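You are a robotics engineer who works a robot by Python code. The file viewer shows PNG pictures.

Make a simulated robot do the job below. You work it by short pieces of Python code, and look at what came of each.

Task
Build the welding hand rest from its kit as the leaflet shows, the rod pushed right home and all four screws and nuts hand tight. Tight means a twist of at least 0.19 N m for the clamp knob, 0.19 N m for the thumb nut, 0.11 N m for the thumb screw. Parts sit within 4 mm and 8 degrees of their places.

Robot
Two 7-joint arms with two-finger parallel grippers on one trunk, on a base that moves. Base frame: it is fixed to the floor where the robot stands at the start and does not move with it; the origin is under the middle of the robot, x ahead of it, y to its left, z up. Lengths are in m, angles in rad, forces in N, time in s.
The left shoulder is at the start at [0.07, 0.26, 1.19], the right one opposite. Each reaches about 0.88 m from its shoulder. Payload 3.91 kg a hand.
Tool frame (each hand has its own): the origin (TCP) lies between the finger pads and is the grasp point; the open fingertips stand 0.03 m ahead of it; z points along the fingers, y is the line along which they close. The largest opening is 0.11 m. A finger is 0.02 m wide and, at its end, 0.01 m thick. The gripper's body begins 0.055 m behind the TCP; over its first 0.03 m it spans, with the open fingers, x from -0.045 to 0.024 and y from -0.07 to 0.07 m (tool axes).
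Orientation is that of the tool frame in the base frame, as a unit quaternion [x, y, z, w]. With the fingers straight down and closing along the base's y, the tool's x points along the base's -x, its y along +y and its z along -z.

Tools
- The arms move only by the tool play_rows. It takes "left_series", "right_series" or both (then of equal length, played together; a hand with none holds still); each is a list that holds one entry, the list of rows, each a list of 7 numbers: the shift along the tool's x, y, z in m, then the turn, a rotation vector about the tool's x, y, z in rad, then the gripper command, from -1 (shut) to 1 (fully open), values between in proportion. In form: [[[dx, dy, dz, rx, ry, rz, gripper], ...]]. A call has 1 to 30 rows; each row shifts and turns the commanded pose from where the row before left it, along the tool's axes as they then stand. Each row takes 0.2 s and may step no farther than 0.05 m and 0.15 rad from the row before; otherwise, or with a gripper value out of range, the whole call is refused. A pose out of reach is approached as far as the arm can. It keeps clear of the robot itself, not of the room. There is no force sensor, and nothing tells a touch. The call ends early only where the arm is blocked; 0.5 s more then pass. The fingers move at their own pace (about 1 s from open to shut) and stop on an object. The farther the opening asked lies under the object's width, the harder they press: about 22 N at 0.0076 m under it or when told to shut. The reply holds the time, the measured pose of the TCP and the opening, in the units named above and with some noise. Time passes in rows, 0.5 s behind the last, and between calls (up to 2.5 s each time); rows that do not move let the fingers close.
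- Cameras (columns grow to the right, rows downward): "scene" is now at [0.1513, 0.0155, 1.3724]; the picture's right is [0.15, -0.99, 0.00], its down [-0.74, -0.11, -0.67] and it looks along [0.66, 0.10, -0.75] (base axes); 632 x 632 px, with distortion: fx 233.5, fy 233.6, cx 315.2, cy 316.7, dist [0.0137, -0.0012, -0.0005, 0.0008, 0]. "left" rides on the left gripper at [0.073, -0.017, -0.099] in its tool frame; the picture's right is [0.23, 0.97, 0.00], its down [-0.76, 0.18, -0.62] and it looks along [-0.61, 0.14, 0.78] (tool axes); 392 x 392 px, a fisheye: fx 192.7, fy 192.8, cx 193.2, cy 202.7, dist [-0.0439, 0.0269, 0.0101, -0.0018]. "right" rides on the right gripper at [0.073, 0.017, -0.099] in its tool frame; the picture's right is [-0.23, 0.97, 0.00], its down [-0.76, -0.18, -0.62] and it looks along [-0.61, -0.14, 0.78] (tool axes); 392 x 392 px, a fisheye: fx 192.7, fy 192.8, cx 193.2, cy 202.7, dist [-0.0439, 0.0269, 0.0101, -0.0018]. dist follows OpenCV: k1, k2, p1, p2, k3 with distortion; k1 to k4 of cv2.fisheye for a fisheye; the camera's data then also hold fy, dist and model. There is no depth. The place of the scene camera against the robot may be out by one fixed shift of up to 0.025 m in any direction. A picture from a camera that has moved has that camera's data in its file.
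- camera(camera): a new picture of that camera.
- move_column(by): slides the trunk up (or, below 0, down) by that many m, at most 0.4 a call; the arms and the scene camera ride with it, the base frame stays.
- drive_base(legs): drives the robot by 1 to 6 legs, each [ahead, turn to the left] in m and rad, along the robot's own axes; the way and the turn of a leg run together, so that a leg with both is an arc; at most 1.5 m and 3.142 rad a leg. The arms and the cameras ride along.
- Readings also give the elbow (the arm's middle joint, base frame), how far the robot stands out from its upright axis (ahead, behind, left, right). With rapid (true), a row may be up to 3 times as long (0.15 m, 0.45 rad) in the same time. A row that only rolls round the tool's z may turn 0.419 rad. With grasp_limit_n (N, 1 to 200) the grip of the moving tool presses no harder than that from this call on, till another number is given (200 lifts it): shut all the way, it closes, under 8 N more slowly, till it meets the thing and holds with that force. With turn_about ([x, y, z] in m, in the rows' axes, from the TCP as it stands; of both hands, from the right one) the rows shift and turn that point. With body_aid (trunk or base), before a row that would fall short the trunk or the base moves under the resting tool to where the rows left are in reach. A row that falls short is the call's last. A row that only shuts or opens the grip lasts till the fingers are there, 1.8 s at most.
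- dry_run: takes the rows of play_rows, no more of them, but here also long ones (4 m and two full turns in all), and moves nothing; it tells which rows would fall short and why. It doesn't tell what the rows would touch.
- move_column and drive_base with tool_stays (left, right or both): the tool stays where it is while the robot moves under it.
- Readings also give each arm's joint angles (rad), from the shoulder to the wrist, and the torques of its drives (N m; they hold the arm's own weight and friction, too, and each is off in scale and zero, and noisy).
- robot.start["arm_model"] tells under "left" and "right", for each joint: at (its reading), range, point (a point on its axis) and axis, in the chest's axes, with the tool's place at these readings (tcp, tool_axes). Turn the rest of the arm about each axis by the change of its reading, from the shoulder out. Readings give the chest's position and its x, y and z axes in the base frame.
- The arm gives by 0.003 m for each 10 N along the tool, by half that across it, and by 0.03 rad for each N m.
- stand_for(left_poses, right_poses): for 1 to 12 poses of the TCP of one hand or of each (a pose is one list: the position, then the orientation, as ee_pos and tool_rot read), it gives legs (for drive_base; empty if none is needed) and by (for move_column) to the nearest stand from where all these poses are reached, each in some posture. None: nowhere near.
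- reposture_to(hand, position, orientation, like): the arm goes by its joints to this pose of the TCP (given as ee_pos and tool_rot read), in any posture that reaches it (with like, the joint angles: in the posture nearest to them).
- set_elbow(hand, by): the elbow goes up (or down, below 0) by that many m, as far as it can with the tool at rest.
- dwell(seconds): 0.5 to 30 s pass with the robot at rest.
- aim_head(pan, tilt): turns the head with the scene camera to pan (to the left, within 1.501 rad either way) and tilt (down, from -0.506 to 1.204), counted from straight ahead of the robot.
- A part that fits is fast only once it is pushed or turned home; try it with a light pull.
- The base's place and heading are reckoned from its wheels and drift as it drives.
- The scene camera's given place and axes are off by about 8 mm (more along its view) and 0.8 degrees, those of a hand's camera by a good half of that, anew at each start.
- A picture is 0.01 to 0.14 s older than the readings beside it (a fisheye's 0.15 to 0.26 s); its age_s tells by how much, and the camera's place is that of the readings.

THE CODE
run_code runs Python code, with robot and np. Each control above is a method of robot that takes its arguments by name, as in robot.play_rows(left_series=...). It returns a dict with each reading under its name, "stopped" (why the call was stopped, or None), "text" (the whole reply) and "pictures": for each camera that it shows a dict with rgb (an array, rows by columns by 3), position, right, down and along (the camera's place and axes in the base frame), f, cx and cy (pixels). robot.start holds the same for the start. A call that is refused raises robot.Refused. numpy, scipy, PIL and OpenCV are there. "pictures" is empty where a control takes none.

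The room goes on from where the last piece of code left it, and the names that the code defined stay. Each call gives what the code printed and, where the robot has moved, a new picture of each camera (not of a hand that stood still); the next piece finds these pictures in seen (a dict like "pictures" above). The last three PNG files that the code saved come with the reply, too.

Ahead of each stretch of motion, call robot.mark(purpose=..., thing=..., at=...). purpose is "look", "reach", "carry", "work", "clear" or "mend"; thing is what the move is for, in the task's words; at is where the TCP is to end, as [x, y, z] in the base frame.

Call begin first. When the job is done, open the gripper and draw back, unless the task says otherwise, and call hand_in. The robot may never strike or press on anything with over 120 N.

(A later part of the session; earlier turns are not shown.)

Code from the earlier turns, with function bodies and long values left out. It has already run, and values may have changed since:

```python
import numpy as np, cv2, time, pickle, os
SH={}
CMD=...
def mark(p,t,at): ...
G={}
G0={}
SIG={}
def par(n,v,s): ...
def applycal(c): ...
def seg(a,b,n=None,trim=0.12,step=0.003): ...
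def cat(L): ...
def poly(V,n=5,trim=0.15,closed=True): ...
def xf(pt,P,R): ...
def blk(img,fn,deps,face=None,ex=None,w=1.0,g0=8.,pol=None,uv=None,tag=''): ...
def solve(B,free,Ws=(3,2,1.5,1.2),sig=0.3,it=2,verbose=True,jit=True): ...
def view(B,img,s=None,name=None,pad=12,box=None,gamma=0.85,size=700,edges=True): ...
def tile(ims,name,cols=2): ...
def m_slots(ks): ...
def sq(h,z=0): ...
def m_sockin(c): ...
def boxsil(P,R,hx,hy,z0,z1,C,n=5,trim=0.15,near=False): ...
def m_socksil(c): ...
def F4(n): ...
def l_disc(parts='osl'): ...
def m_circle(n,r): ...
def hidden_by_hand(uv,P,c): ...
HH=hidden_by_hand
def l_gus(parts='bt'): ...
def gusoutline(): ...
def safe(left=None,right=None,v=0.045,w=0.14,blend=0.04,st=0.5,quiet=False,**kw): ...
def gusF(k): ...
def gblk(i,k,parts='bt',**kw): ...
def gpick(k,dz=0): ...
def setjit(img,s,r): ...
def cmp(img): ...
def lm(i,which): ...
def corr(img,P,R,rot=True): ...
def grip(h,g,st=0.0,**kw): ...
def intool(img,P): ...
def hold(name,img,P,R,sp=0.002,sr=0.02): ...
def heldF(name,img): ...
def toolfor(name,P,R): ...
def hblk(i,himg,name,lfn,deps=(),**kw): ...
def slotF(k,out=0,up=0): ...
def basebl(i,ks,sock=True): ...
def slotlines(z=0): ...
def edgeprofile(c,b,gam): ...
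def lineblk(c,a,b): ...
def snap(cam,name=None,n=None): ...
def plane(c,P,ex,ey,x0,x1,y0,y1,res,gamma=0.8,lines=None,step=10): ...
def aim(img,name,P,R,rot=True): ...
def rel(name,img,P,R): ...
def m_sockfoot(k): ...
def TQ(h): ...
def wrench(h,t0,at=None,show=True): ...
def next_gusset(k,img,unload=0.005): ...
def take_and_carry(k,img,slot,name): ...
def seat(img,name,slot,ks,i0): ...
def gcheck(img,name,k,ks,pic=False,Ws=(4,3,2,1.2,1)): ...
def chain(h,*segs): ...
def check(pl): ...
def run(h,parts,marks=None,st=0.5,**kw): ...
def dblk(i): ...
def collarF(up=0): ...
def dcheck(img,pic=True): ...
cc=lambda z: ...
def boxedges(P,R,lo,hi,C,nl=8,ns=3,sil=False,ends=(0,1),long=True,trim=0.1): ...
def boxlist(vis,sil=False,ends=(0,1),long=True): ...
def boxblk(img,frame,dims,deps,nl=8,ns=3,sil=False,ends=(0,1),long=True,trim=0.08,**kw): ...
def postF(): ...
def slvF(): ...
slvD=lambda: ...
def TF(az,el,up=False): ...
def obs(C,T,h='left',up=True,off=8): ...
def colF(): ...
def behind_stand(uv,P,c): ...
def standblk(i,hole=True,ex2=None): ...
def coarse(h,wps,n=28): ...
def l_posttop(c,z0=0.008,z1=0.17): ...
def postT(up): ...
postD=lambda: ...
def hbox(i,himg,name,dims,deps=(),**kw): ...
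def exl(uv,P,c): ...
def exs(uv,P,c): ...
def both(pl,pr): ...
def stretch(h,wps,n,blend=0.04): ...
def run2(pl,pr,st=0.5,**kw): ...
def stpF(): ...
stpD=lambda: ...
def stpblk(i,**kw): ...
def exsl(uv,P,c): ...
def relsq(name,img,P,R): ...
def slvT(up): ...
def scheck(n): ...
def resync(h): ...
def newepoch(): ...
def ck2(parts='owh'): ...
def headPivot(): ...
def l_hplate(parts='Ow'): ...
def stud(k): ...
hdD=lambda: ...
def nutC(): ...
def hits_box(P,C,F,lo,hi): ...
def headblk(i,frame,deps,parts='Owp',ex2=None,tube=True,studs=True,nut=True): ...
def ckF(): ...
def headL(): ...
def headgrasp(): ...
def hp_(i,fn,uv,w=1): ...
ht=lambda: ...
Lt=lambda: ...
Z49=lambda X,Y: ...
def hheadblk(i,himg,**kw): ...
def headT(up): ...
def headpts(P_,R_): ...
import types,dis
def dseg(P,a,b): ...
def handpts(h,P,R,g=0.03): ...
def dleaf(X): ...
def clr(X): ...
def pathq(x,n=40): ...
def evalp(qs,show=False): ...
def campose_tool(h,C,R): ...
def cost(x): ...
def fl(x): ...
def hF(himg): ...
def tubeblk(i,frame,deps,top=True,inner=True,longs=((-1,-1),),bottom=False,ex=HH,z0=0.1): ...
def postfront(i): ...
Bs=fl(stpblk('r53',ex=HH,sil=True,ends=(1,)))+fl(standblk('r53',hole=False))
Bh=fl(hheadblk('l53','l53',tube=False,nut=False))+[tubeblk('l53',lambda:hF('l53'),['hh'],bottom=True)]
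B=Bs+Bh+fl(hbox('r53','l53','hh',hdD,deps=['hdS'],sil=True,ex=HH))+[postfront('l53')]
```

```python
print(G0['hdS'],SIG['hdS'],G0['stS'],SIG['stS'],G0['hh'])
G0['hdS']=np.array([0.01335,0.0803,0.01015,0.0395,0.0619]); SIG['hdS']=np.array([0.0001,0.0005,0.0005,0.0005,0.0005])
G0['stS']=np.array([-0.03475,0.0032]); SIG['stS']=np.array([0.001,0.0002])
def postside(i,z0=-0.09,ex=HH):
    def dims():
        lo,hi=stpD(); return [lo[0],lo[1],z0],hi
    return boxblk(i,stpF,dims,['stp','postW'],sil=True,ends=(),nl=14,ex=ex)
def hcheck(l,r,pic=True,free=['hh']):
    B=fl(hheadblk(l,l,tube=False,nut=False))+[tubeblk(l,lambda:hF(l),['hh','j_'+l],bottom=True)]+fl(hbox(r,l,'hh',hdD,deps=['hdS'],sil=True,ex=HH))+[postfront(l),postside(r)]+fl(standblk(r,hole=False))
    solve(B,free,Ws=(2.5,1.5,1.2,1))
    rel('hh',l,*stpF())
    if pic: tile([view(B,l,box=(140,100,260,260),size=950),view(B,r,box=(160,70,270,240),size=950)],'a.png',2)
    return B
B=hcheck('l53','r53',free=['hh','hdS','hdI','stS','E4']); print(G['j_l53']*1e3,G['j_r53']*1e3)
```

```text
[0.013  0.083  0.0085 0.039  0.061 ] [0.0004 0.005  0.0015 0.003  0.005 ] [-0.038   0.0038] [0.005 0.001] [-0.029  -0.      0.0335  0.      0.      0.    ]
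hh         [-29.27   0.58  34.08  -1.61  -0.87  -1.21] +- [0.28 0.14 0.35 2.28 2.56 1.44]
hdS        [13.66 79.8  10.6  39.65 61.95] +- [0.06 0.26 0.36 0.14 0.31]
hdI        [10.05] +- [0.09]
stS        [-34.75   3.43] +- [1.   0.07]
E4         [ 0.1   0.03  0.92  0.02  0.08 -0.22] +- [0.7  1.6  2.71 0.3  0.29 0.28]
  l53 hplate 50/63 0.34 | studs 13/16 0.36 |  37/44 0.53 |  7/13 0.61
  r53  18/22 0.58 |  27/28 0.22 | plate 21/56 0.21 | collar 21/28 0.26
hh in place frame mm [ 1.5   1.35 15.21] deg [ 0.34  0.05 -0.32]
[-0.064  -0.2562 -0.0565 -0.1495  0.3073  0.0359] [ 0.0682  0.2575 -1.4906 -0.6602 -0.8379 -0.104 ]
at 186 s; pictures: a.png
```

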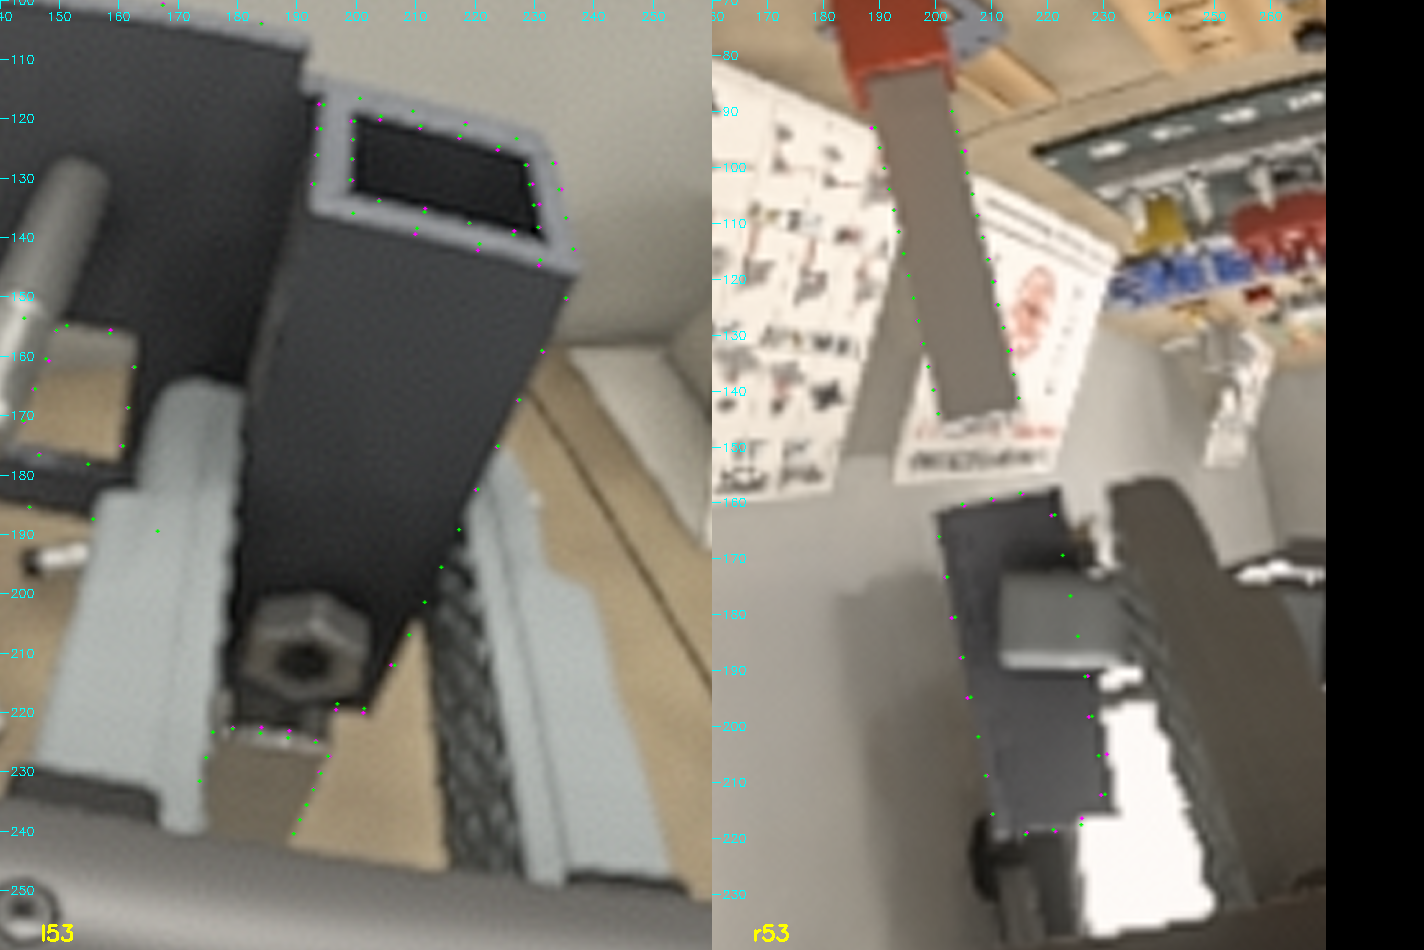

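```python
Ps,Rs=stpF()
c=applycal(SH['r53']) or SH['r53']
im1=plane(SH['r53'],Ps-0.0115*Rs[:,1],Rs[:,0],Rs[:,2],-40,40,-60,110,0.17)
applycal(SH['l53'])
im2=plane(SH['l53'],Ps-0.0096*Rs[:,0],-Rs[:,1],Rs[:,2],-40,40,-60,110,0.17)
im3=plane(SH['l53'],Ps-0.012*Rs[:,0],-Rs[:,1],Rs[:,2],-40,40,-60,110,0.17)
tile([im1,im2,im3],'a.png',3); print((SH['r53']['_C']-Ps)@Rs,(SH['l53']['_C']-Ps)@Rs)
```

```text
[-0.0034 -0.2623  0.0237] [-0.1082  0.0217  0.151 ]
at 186 s; pictures: a.png
```

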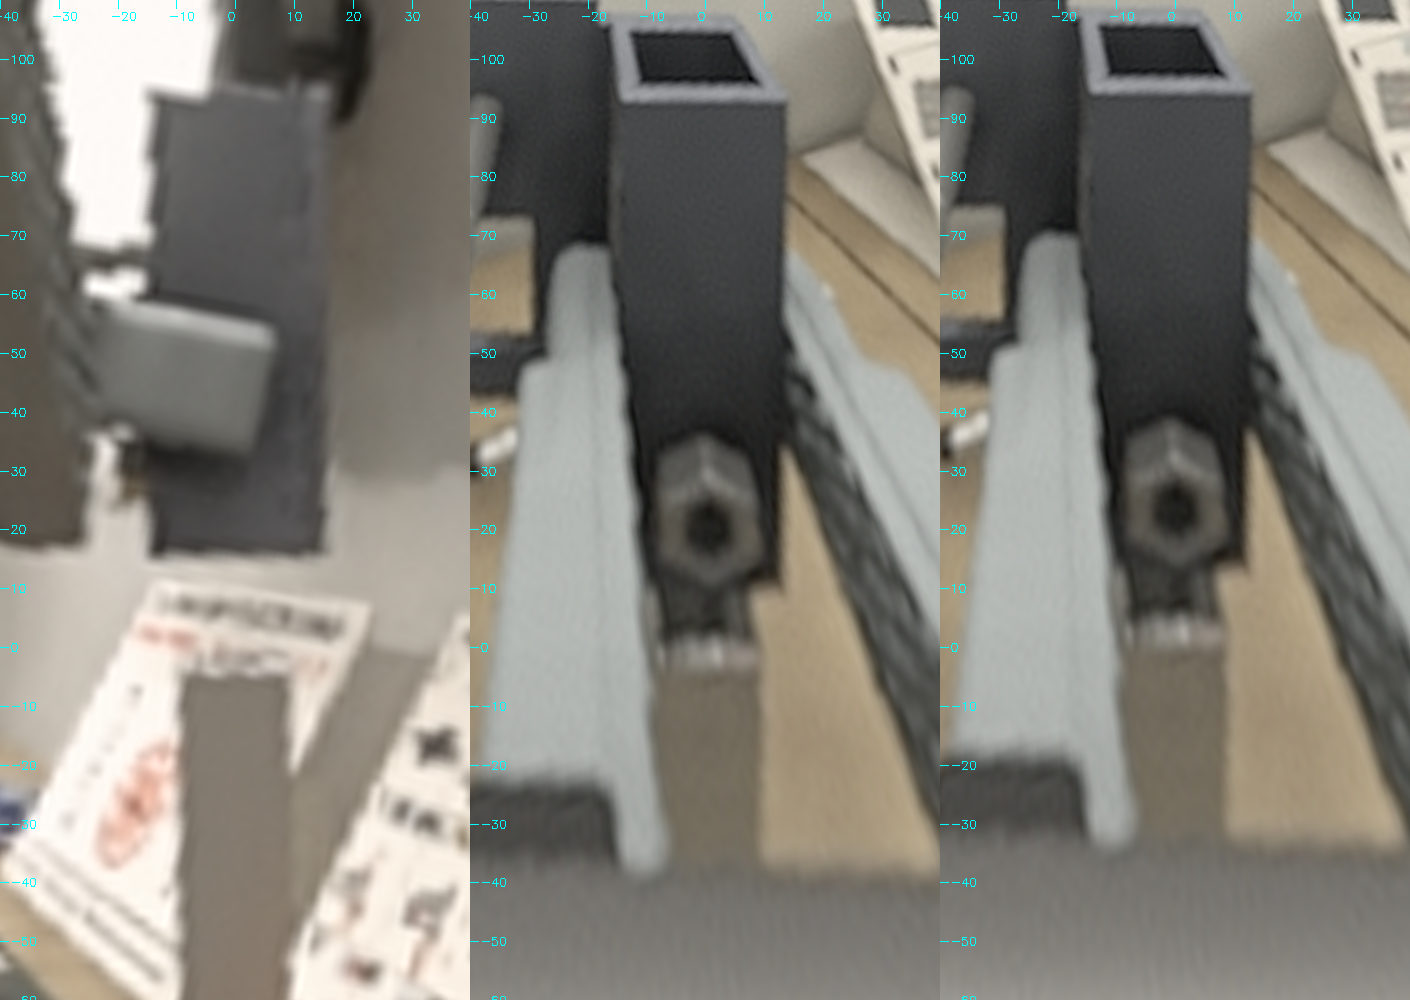

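```python
par('hdB',np.array([0.003]),np.array([0.0005]))
def hdD():
    h,L=G['hdS'][:2]; return [-h,-h,0],[h+G['hdB'][0],h,L]
def tubeblk(i,frame,deps,top=True,inner=True,longs=((-1,-1),),bottom=False,ex=HH,z0=0.1):
    def fn(c):
        h,L=G['hdS'][:2]; o=[]; hb=h+G['hdB'][0]
        if top: o.append(poly([[-h,-h,L],[hb,-h,L],[hb,h,L],[-h,h,L]],4,0.15))
        if inner: k=G['hdI'][0]; o.append(poly([[-k,-k,L],[k,-k,L],[k,k,L],[-k,k,L]],4,0.15))
        for sx,sy in longs: o.append(seg([hb if sx>0 else -h,sy*h,z0*L],[hb if sx>0 else -h,sy*h,L],10,0.05))
        if bottom: o.append(seg([-h,-h,0],[-h,-h*0.5,0],2,0.2))
        return xf(cat(o),*frame())
    return blk(i,fn,list(deps)+['hdS','hdI','hdB'],ex=ex)
def tubeside(i,frame,deps):
    def fn(c):
        h,L=G['hdS'][:2]; hb=h+G['hdB'][0]
        return xf(cat([seg([-h,-h,0.0],[-h,-h,0.008],2,0.2),seg([-h,-h,0.055],[-h,-h,L],6,0.1),seg([hb,-h,0],[hb,-h,0.065],12,0.05),seg([-h,-h,0],[hb,-h,0],6,0.1)]),*frame())
    return blk(i,fn,list(deps)+['hdS','hdB'],ex=HH)
def posttopside(i):
    def fn(c):
        h=-stpD()[0][0]; s=1 if (c['_C'][2]>stpF()[0][2]) else -1
        return xf(seg([-h,-h,0],[h,-h,0],5,0.15),*stpF())
    return blk(i,fn,['stp','postW'],ex=HH)
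G['stp'][2]=0.2892; print(SIG['stp'],G0['stp'])
G0['stp']=G['stp'].copy(); SIG['stp']=np.array([0.0003,0.0003,0.003,0.005])
def hcheck(l,r,pic=True,free=['hh']):
    B=fl(hheadblk(l,l,tube=False,nut=False))+[tubeblk(l,lambda:hF(l),['hh','j_'+l],bottom=True),tubeside(r,lambda:hF(l),['hh','j_'+l]),postfront(l),postside(r),posttopside(r)]+fl(standblk(r,hole=False))
    solve(B,free,Ws=(2,1.5,1.2,1))
    rel('hh',l,*stpF())
    if pic: tile([view(B,l,box=(140,100,260,260),size=950),view(B,r,box=(160,70,270,240),size=950)],'a.png',2)
    return B
B=hcheck('l53','r53',free=['hh','hdS','hdI','hdB','stS','E4','stp']); print(G['j_l53']*1e3,G['j_r53']*1e3)
```

```text
[0.003 0.003 0.003 0.02 ] [0.     0.     0.2925 0.    ]
hh         [-29.24   0.4   32.83  -5.45   2.67  -1.73] +- [0.29 0.13 0.34 2.31 2.34 1.45]
hdS        [13.49 80.36 11.31 39.26 61.93] +- [0.06 0.26 0.35 0.14 0.33]
hdI        [9.93] +- [0.09]
hdB        [3.23] +- [0.21]
stS        [-34.75   3.38] +- [1.   0.07]
E4         [-0.33  0.03  0.39 -0.01  0.02 -0.04] +- [0.72 1.61 2.73 0.3  0.29 0.28]
stp        [  0.2   -0.31 289.11   6.43] +- [0.23 0.29 0.44 4.88]
  l53 hplate 49/63 0.36 | studs 12/16 0.35 |  39/44 0.50 |  6/13 0.19
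  r53  25/26 0.25 |  28/28 0.23 |  5/5 0.21 | plate 21/56 0.19 | collar 21/28 0.26
hh in place frame mm [-0.8   1.65 20.46] deg [ 0.26 -0.16 -0.57]
[-0.6472  0.1837  0.5558  0.0167  0.2141 -0.0134] [ 0.634  -0.1823 -0.8682 -0.7295 -0.0718 -0.3633]
at 186 s; pictures: a.png
```

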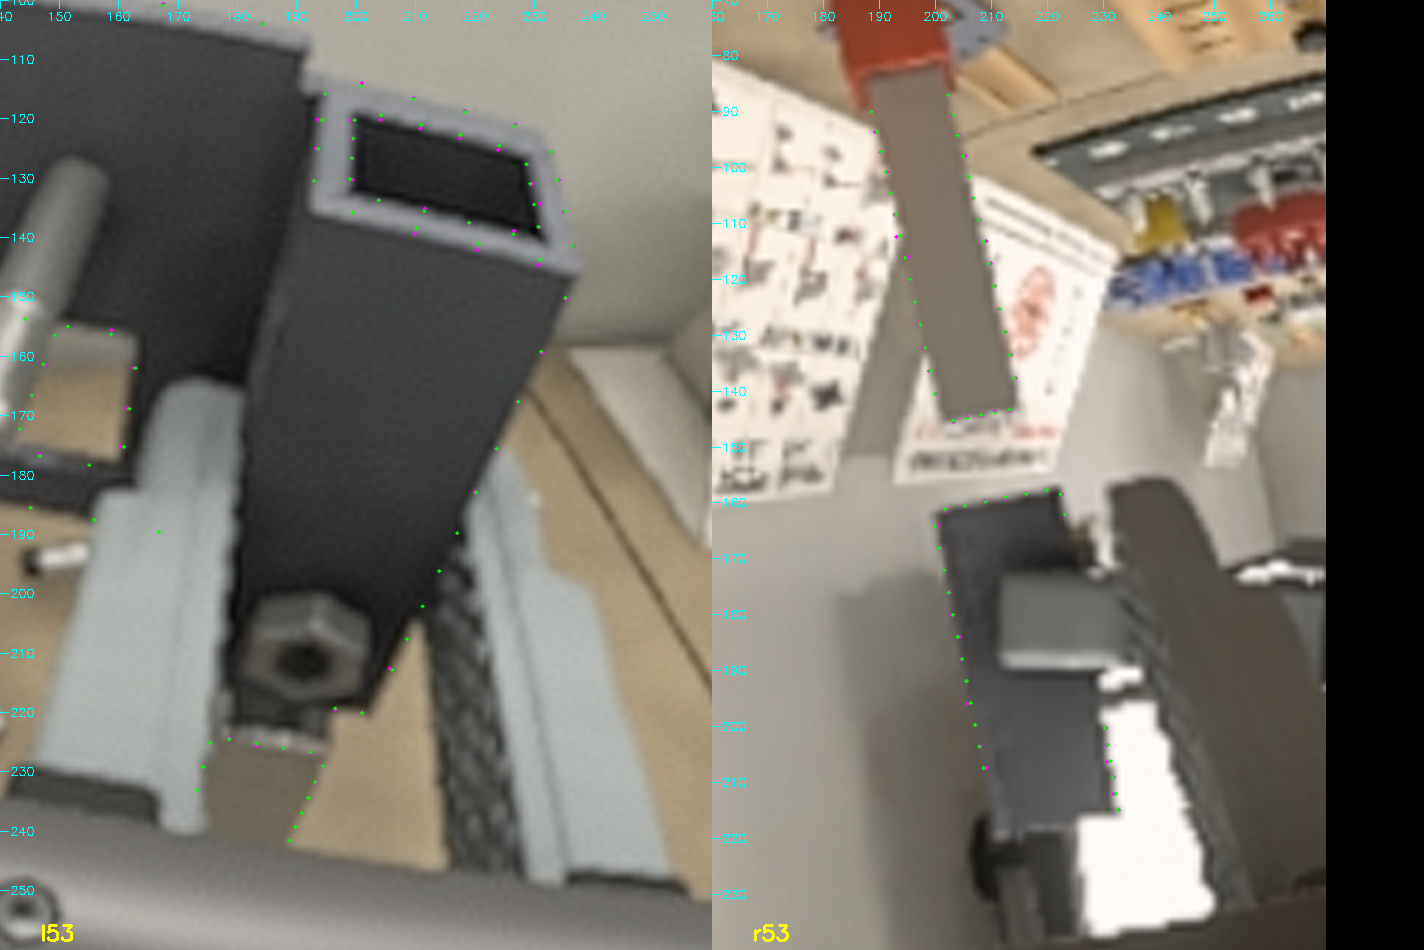

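```python
Ps,Rs=stpF()
P,R=aim('l53','hh',Ps+0.003*Rs[:,2],Rs)[:2]; print(P,CMD['left'][0])
mark('carry','head',P)
safe(left=[(P,R,None)],v=0.012)
snap('left','l54');snap('right','r54')
B=hcheck('l54','r54',free=[]); print(G['j_l54']*1e3,G['j_r54']*1e3)
```

```text
[ 0.5287 -0.0334  1.1576] [ 0.5279 -0.0316  1.175 ]
left P [ 0.5277 -0.0326  1.1587] err mm [-0.9  0.9  1. ] (read [-0.6  0.1  0.6] ) rot err deg [-0.1   0.15  0.08] gap 0.0268 
   q [ 0.05 -0.13 -0.69  2.26  1.33 -0.48  2.31] tq [12.01 -2.94 -0.31  8.25 -2.02  1.22 -0.22]
  l54 hplate 50/63 0.37 | studs 14/16 0.50 |  36/44 0.42 |  8/13 0.42
  r54  25/26 0.34 |  28/28 0.19 |  5/5 0.33 | plate 22/56 0.24 | collar 21/28 0.29
hh in place frame mm [-1.55 -0.36  4.32] deg [-0.1   0.12 -0.  ]
[-0.7476  0.1456  0.9014 -0.0726  0.2802 -0.0474] [ 0.7323 -0.477  -1.2444 -1.214  -0.3035 -0.6732]
at 187 s; pictures: scene, left, a.png
```

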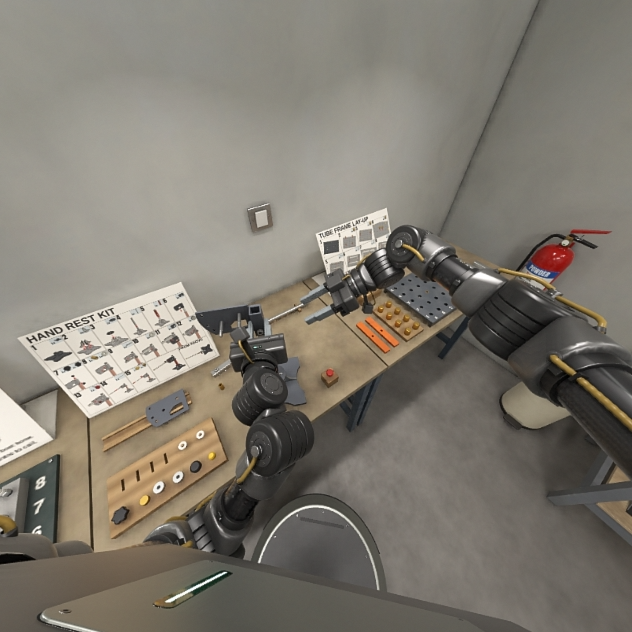

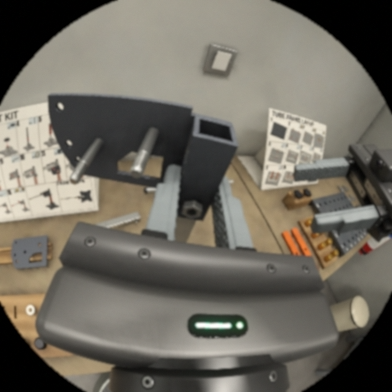

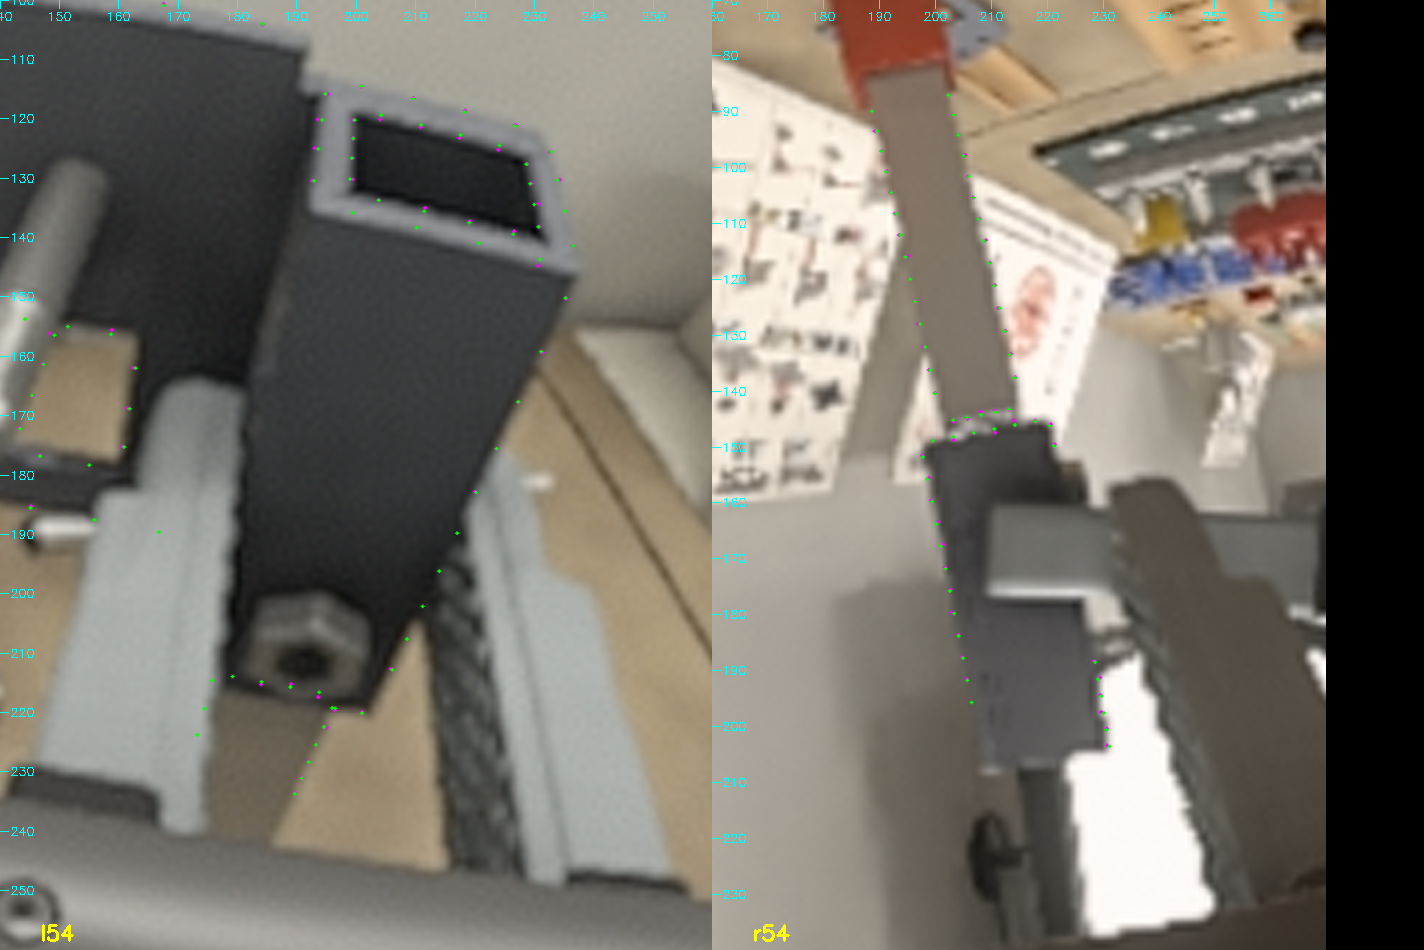

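```python
P,R=aim('l54','hh',Ps+0.002*Rs[:,2],Rs,rot=False)[:2]
safe(left=[(P,R,None)],v=0.012)
snap('left','l55');snap('right','r55')
B=hcheck('l55','r55',free=[])
d=(hF('l55')[0]-Ps)@Rs*1000
if max(abs(d[0]),abs(d[1]))<0.7:
    t0=TQ('left')
    P2=CMD['left'][0]-Rs@np.r_[d[:2]*0.0007,0.010]
    safe(left=[(P2,None,None)],v=0.005); wrench('left',t0,Ps)
    snap('left','l56');snap('right','r56'); B=hcheck('l56','r56',free=[])
```

```text
left P [ 0.5308 -0.0323  1.1574] err mm [0.6 0.9 2.1] (read [ 0.7 -0.5  0.4] ) rot err deg [-0.08  0.24  0.02] gap 0.0268 
   q [ 0.03 -0.14 -0.65  2.25  1.28 -0.49  2.34] tq [12.17 -2.68 -0.48  8.5  -1.99  1.24 -0.2 ]
  l55 hplate 50/63 0.36 | studs 13/16 0.50 |  38/44 0.46 |  9/13 0.53
  r55  16/26 0.34 |  28/28 0.23 |  4/5 0.46 | plate 21/56 0.23 | collar 21/28 0.29
hh in place frame mm [ 2.96 -0.68  0.1 ] deg [-0.11  0.21 -0.  ]
at 188 s; pictures: scene, left, a.png
```

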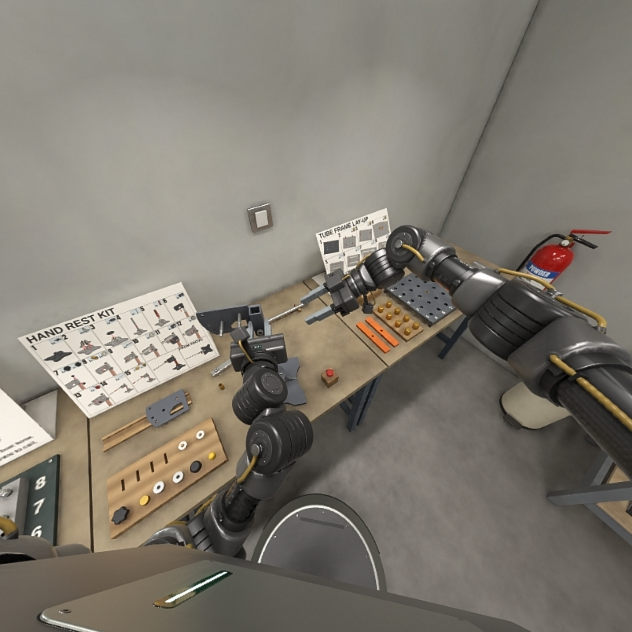

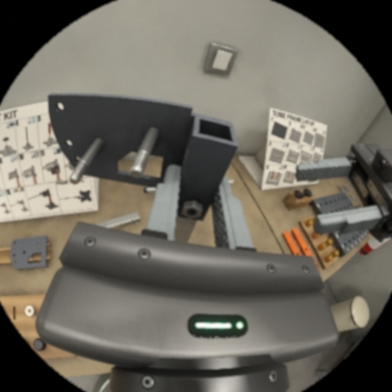

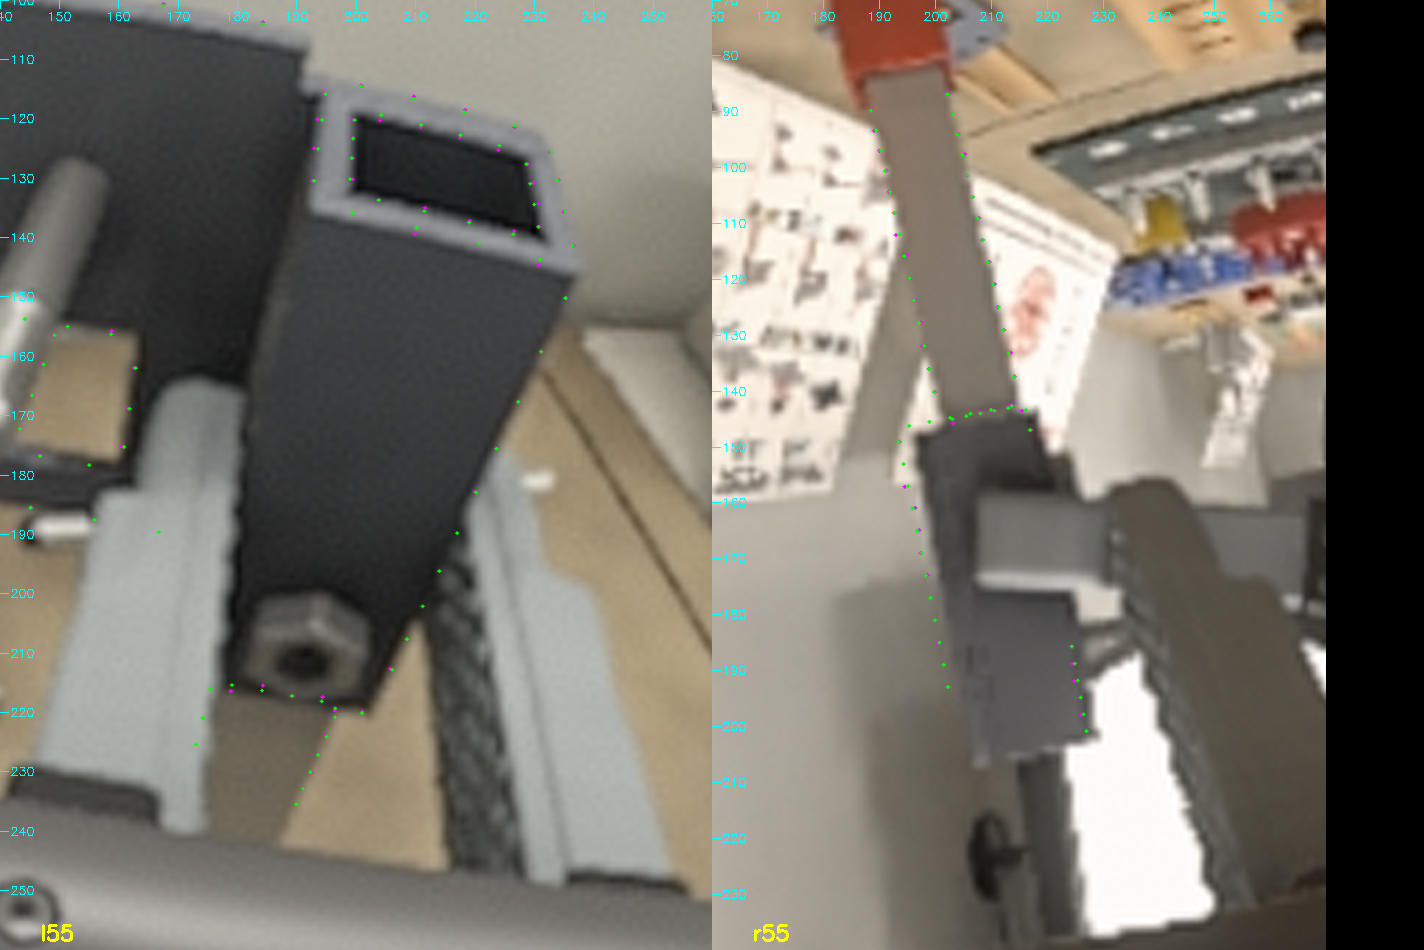

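```python
def postfront(i,topedge=False):
    def fn(c):
        h=-stpD()[0][0]; L=[seg([-h,-h,-0.008],[-h,-h,-0.035],6,0.1)]
        if topedge: L.append(seg([-h,-h,0],[-h,h,0],4,0.15))
        return xf(cat(L),*stpF())
    return blk(i,fn,['stp','postW'],ex=HH)
def hcheck(l,r,pic=True,free=[],ref=('l54','r54')):
    B=fl(hheadblk(l,l,tube=False,nut=False))+[tubeblk(l,lambda:hF(l),['hh','j_'+l],bottom=True),tubeside(r,lambda:hF(l),['hh','j_'+l]),postfront(l),postside(r)]+fl(standblk(r,hole=False))
    G['j_'+l]=G['j_'+ref[0]].copy(); G['j_'+r]=G['j_'+ref[1]].copy()
    solve(B,free,Ws=(4,3,2,1.5,1))
    rel('hh',l,*stpF())
    if pic: tile([view(B,l,box=(140,100,260,260),size=950),view(B,r,box=(160,70,270,240),size=950)],'a.png',2)
    return B
B=hcheck('l55','r55')
applycal(SH['r55']);applycal(SH['r54'])
tile([plane(SH[k],Ps-0.0115*Rs[:,1],Rs[:,0],Rs[:,2],-30,30,-30,30,0.07,step=5) for k in('r54','r55')],'b.png',2)
```

```text
l55 hplate 50/63 0.36 | studs 13/16 0.50 |  38/44 0.46 |  5/6 0.20
  r55  25/26 0.26 |  27/28 0.23 | plate 21/56 0.22 | collar 21/28 0.28
hh in place frame mm [0.42 0.05 1.41] deg [-0.1   0.22 -0.01]
at 188 s; pictures: a.png, b.png
```

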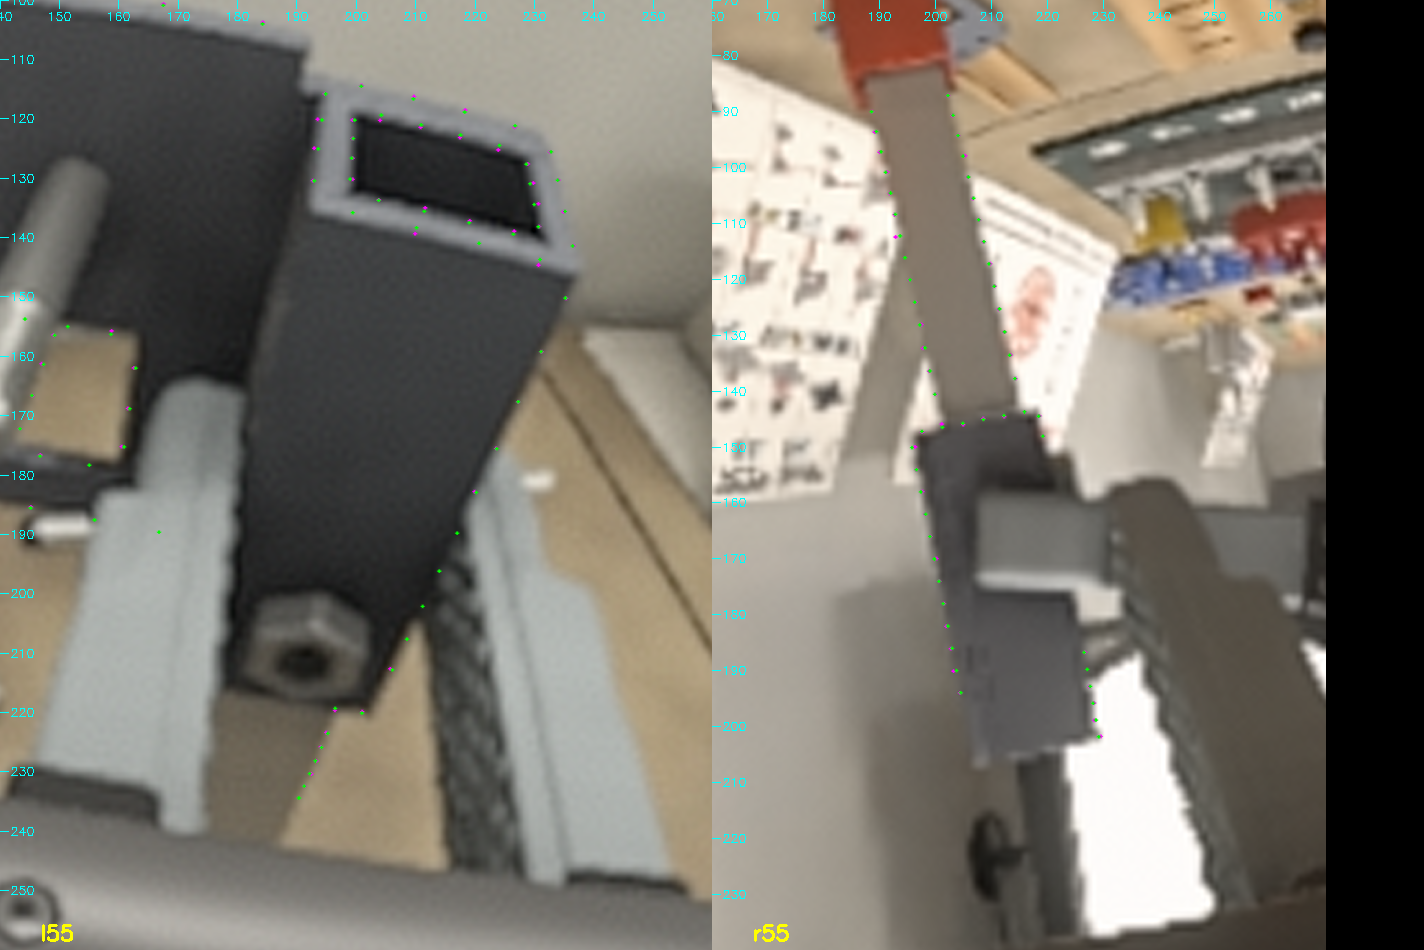

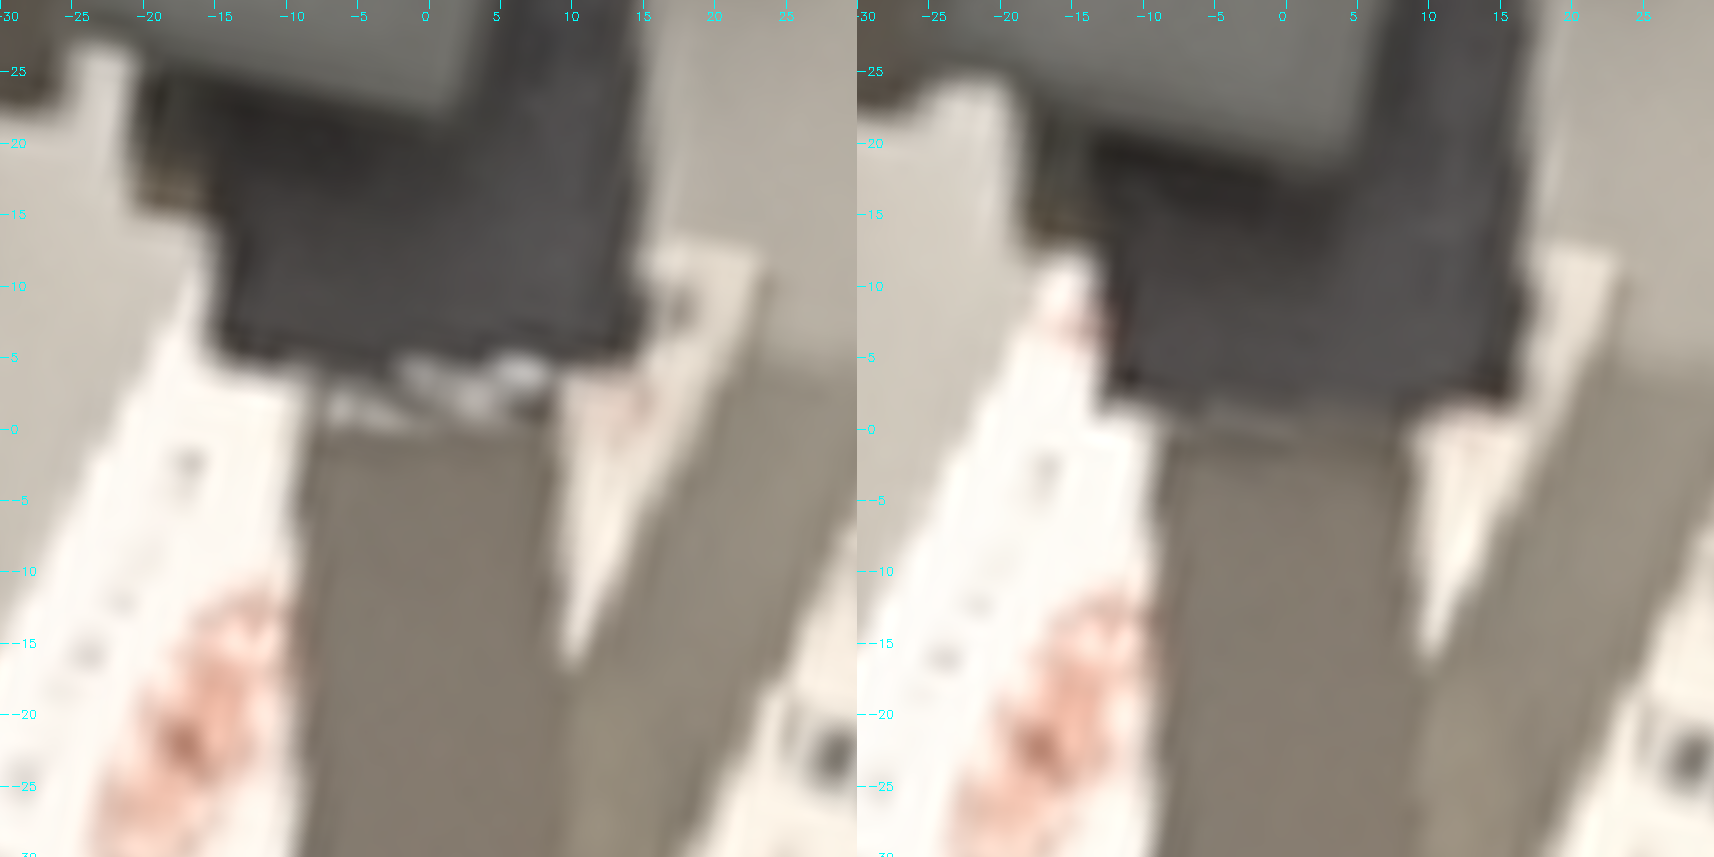

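```python
t0=TQ('left')
P2=CMD['left'][0]-Rs@np.array([0.0003,0,0.008])
safe(left=[(P2,None,None)],v=0.005); wrench('left',t0,Ps)
snap('left','l56');snap('right','r56'); B=hcheck('l56','r56',ref=('l55','r55'))
```

```text
left P [ 0.5295 -0.0332  1.1489] err mm [-0.5 -0.   1.6] (read [-0.1 -1.2  1.4] ) rot err deg [-0.11  0.1   0.  ] gap 0.0268 
   q [ 0.01 -0.14 -0.64  2.23  1.24 -0.48  2.38] tq [11.39 -3.05 -0.78  8.54 -1.94  1.32 -0.15]
   push N [-1.7  0.2  0.6] Nm [-0.03 -0.02  0.09] dtq [-0.78 -0.37 -0.3   0.04  0.05  0.08  0.05]
  l56 hplate 50/63 0.37 | studs 15/16 0.44 |  38/44 0.47 |  6/6 0.26
  r56  25/26 0.31 |  27/28 0.24 | plate 21/56 0.20 | collar 21/28 0.28
hh in place frame mm [ 0.42  0.14 -6.95] deg [-0.09  0.13 -0.  ]
at 189 s; pictures: scene, left, a.png
```

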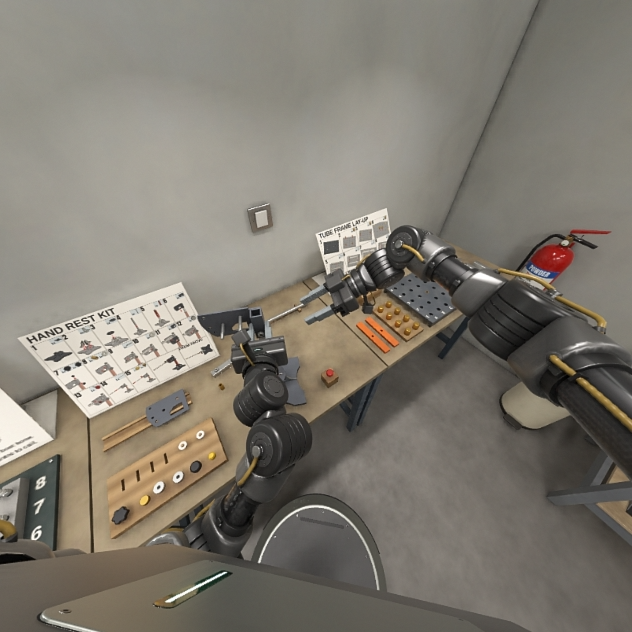

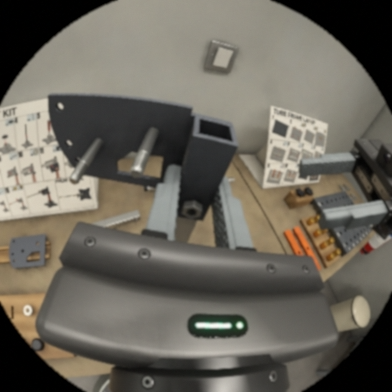

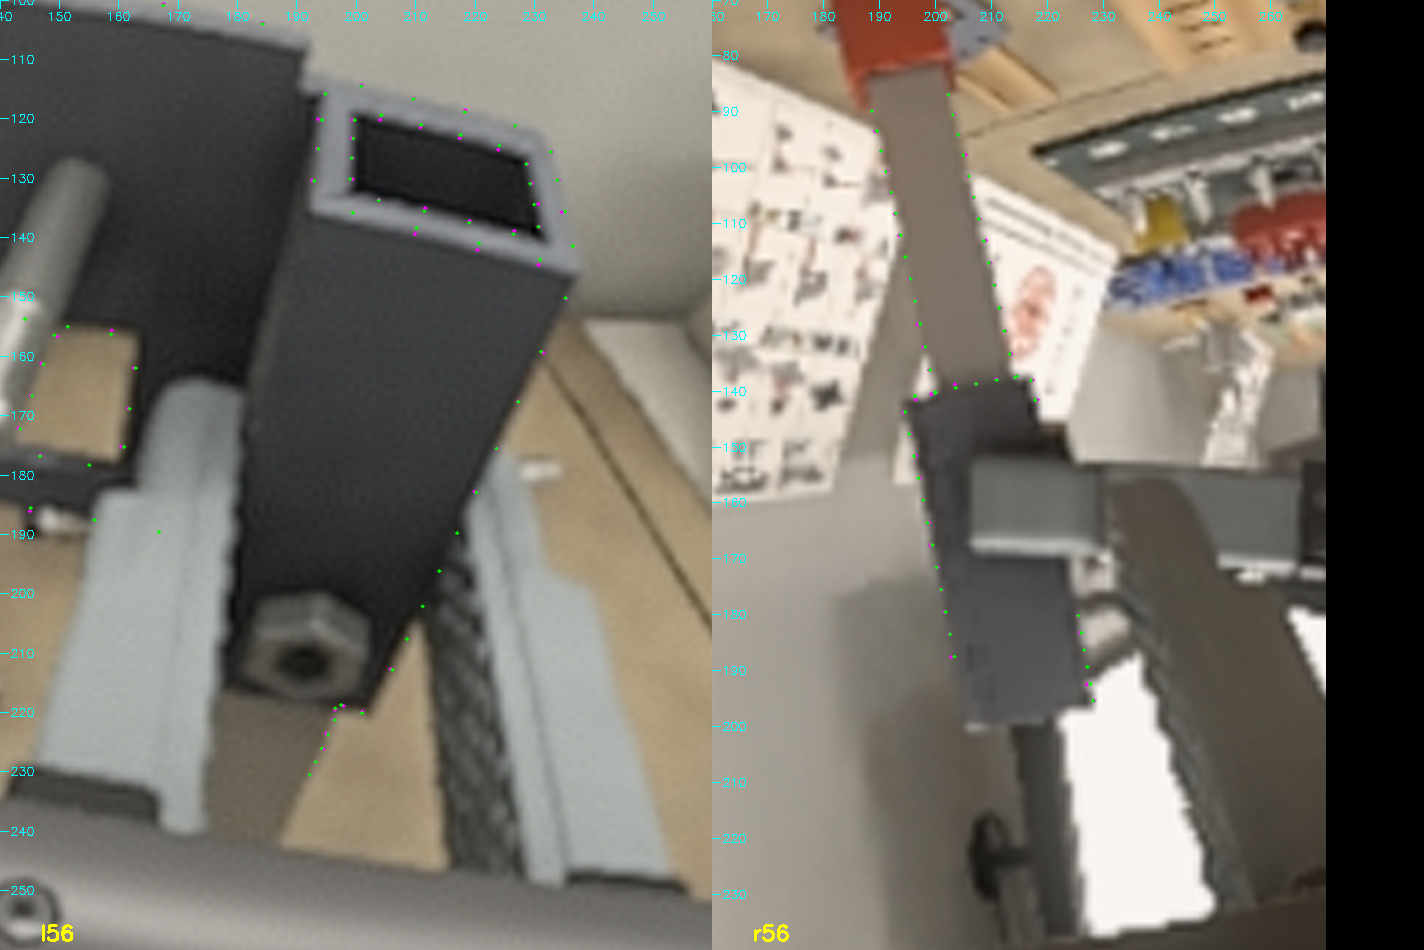

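```python
P2=CMD['left'][0]-np.array([0,0,0.084])
mark('carry','head',P2)
safe(left=[(P2,None,None)],v=0.014)
snap('left','l57');snap('right','r57')
def postside(i,z0=-0.012,ex=HH):
    def dims():
        lo,hi=stpD(); return [lo[0],lo[1],z0],hi
    return boxblk(i,stpF,dims,['stp','postW'],sil=True,ends=(),nl=3,ex=ex)
l,r='l57','r57'
B=fl(hheadblk(l,l,tube=False,nut=False))+[tubeblk(l,lambda:hF(l),['hh','j_'+l],bottom=True),tubeside(r,lambda:hF(l),['hh','j_'+l])]+fl(standblk(r,hole=False))
G['j_'+l]=G['j_l56'].copy(); G['j_'+r]=G['j_r56'].copy()
solve(B,[],Ws=(4,3,2,1.5,1)); rel('hh',l,*headT(0))
tile([view(B,l,box=(140,100,260,260),size=950),view(B,r,box=(150,40,260,170),size=950)],'a.png',2)
```

```text
left P [ 0.5306 -0.0312  1.0648] err mm [0.7 2.  1.5] (read [1.3 0.3 1.1] ) rot err deg [-0.09  0.14  0.05] gap 0.0268 
   q [-0.07 -0.02 -0.65  2.    1.12 -0.37  2.76] tq [10.64 -2.13  0.43 10.63 -1.01  1.55 -0.23]
  l57 hplate 48/63 0.39 | studs 15/16 0.52 |  28/44 0.51
  r57  26/26 0.22 | plate 21/56 0.21 | collar 24/28 0.28
hh in place frame mm [ 0.55 -0.35  3.29] deg [-0.06  0.17  0.39]
at 192 s; pictures: scene, left, a.png
```

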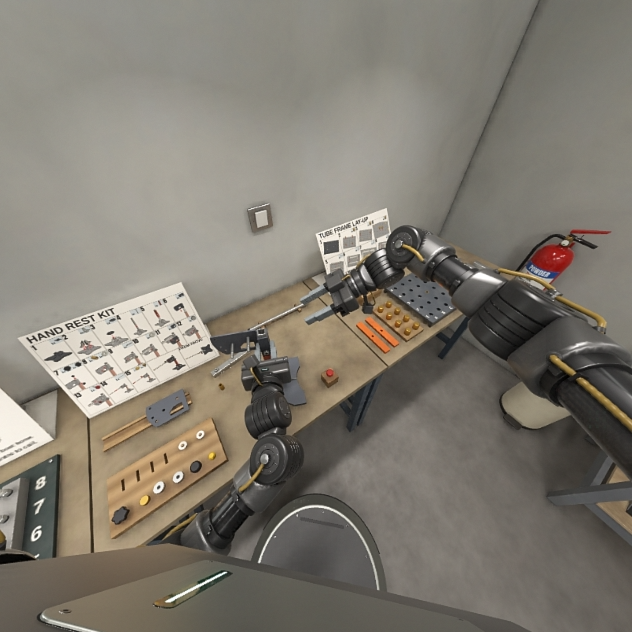

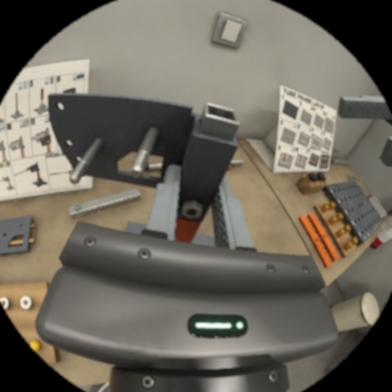

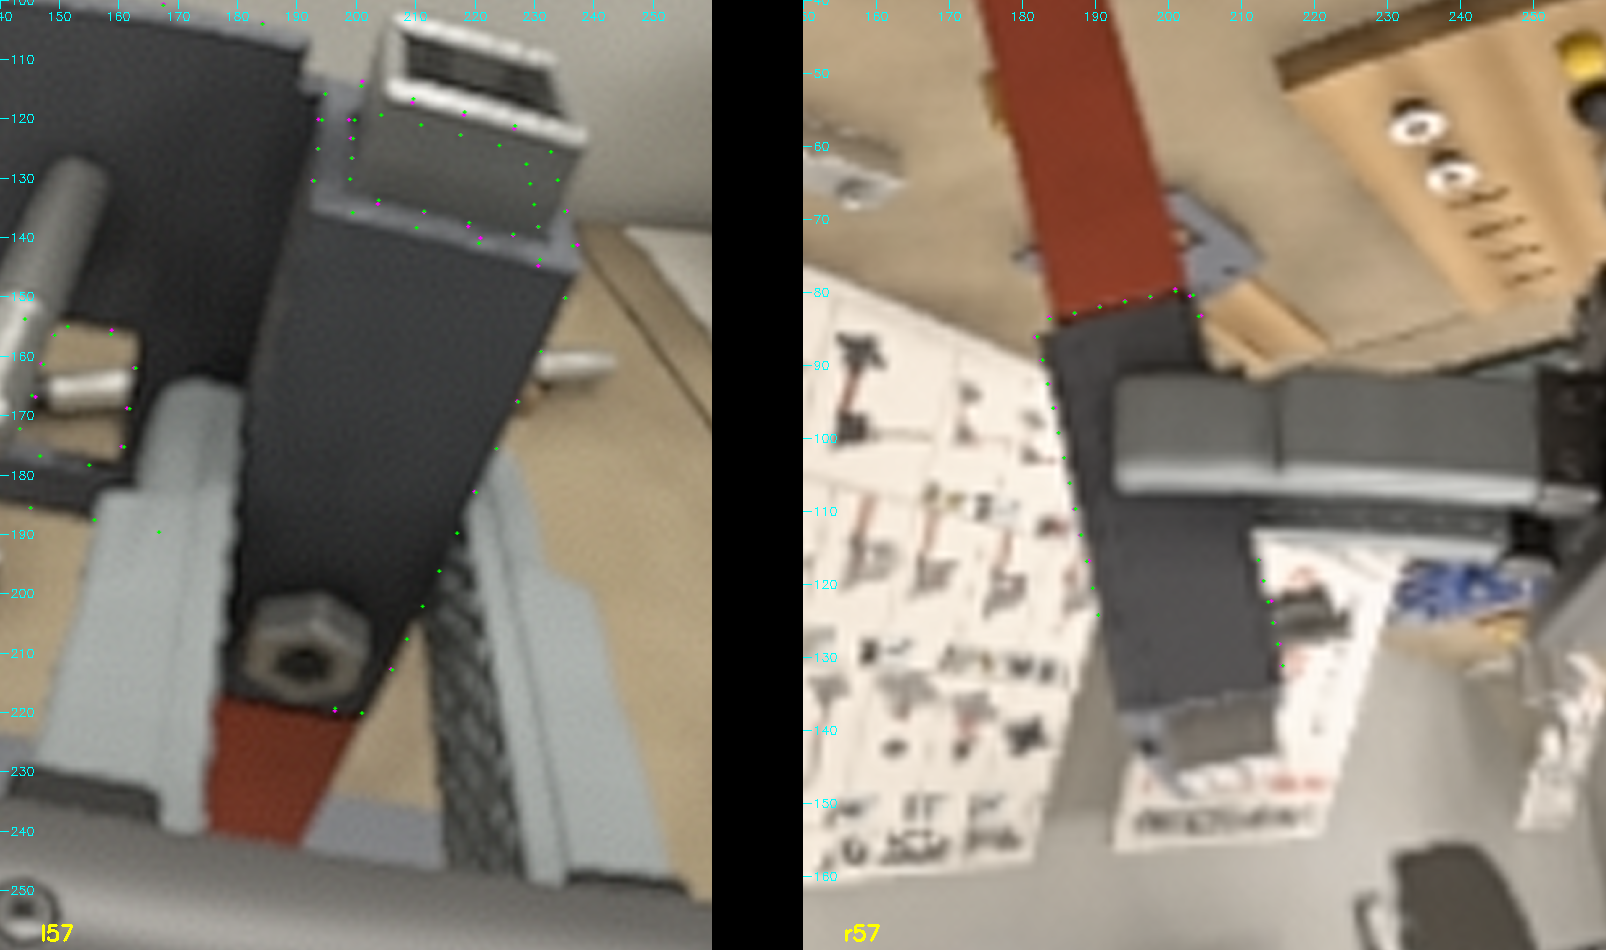

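```python
t0=TQ('left')
P2=CMD['left'][0]-np.array([0,0,0.005])
mark('work','head',P2)
safe(left=[(P2,None,None)],v=0.004); wrench('left',t0,Ps-[0,0,0.06])
snap('left','l58');snap('right','r58')
l,r='l58','r58'
B=fl(hheadblk(l,l,tube=False,nut=False))+[tubeblk(l,lambda:hF(l),['hh','j_'+l],bottom=True,top=False,inner=False),tubeside(r,lambda:hF(l),['hh','j_'+l])]+fl(standblk(r,hole=False))
G['j_'+l]=G['j_l57'].copy(); G['j_'+r]=G['j_r57'].copy()
solve(B,['hh'],Ws=(4,3,2,1.5,1)); rel('hh',l,*headT(0))
tile([view(B,l,box=(140,80,260,260),size=950),view(B,r,box=(150,40,260,170),size=950)],'a.png',2)
```

```text
left P [ 0.5292 -0.0335  1.062 ] err mm [-0.7 -0.3  3.8] (read [-0.1 -0.8  3.6] ) rot err deg [-0.01 -0.24  0.04] gap 0.0268 
   q [-0.07 -0.02 -0.65  1.98  1.11 -0.36  2.78] tq [ 5.79 -1.82  0.2   6.81 -0.45  0.46 -0.15]
   push N [-0.5 -0.6 -6.8] Nm [-0.05 -0.19  0.16] dtq [-4.85  0.31 -0.23 -3.82  0.56 -1.09  0.08]
hh         [-29.95  -0.07  32.71  -7.24   2.19   4.76] +- [0.19 0.12 0.18 1.71 2.32 1.74]
  l58 hplate 45/63 0.39 | studs 15/16 0.53 |  9/12 0.36
  r58  26/26 0.21 | plate 21/56 0.22 | collar 23/28 0.31
hh in place frame mm [0.77 0.13 2.61] deg [ 0.42 -0.21  0.21]
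at 193 s; pictures: scene, a.png
```

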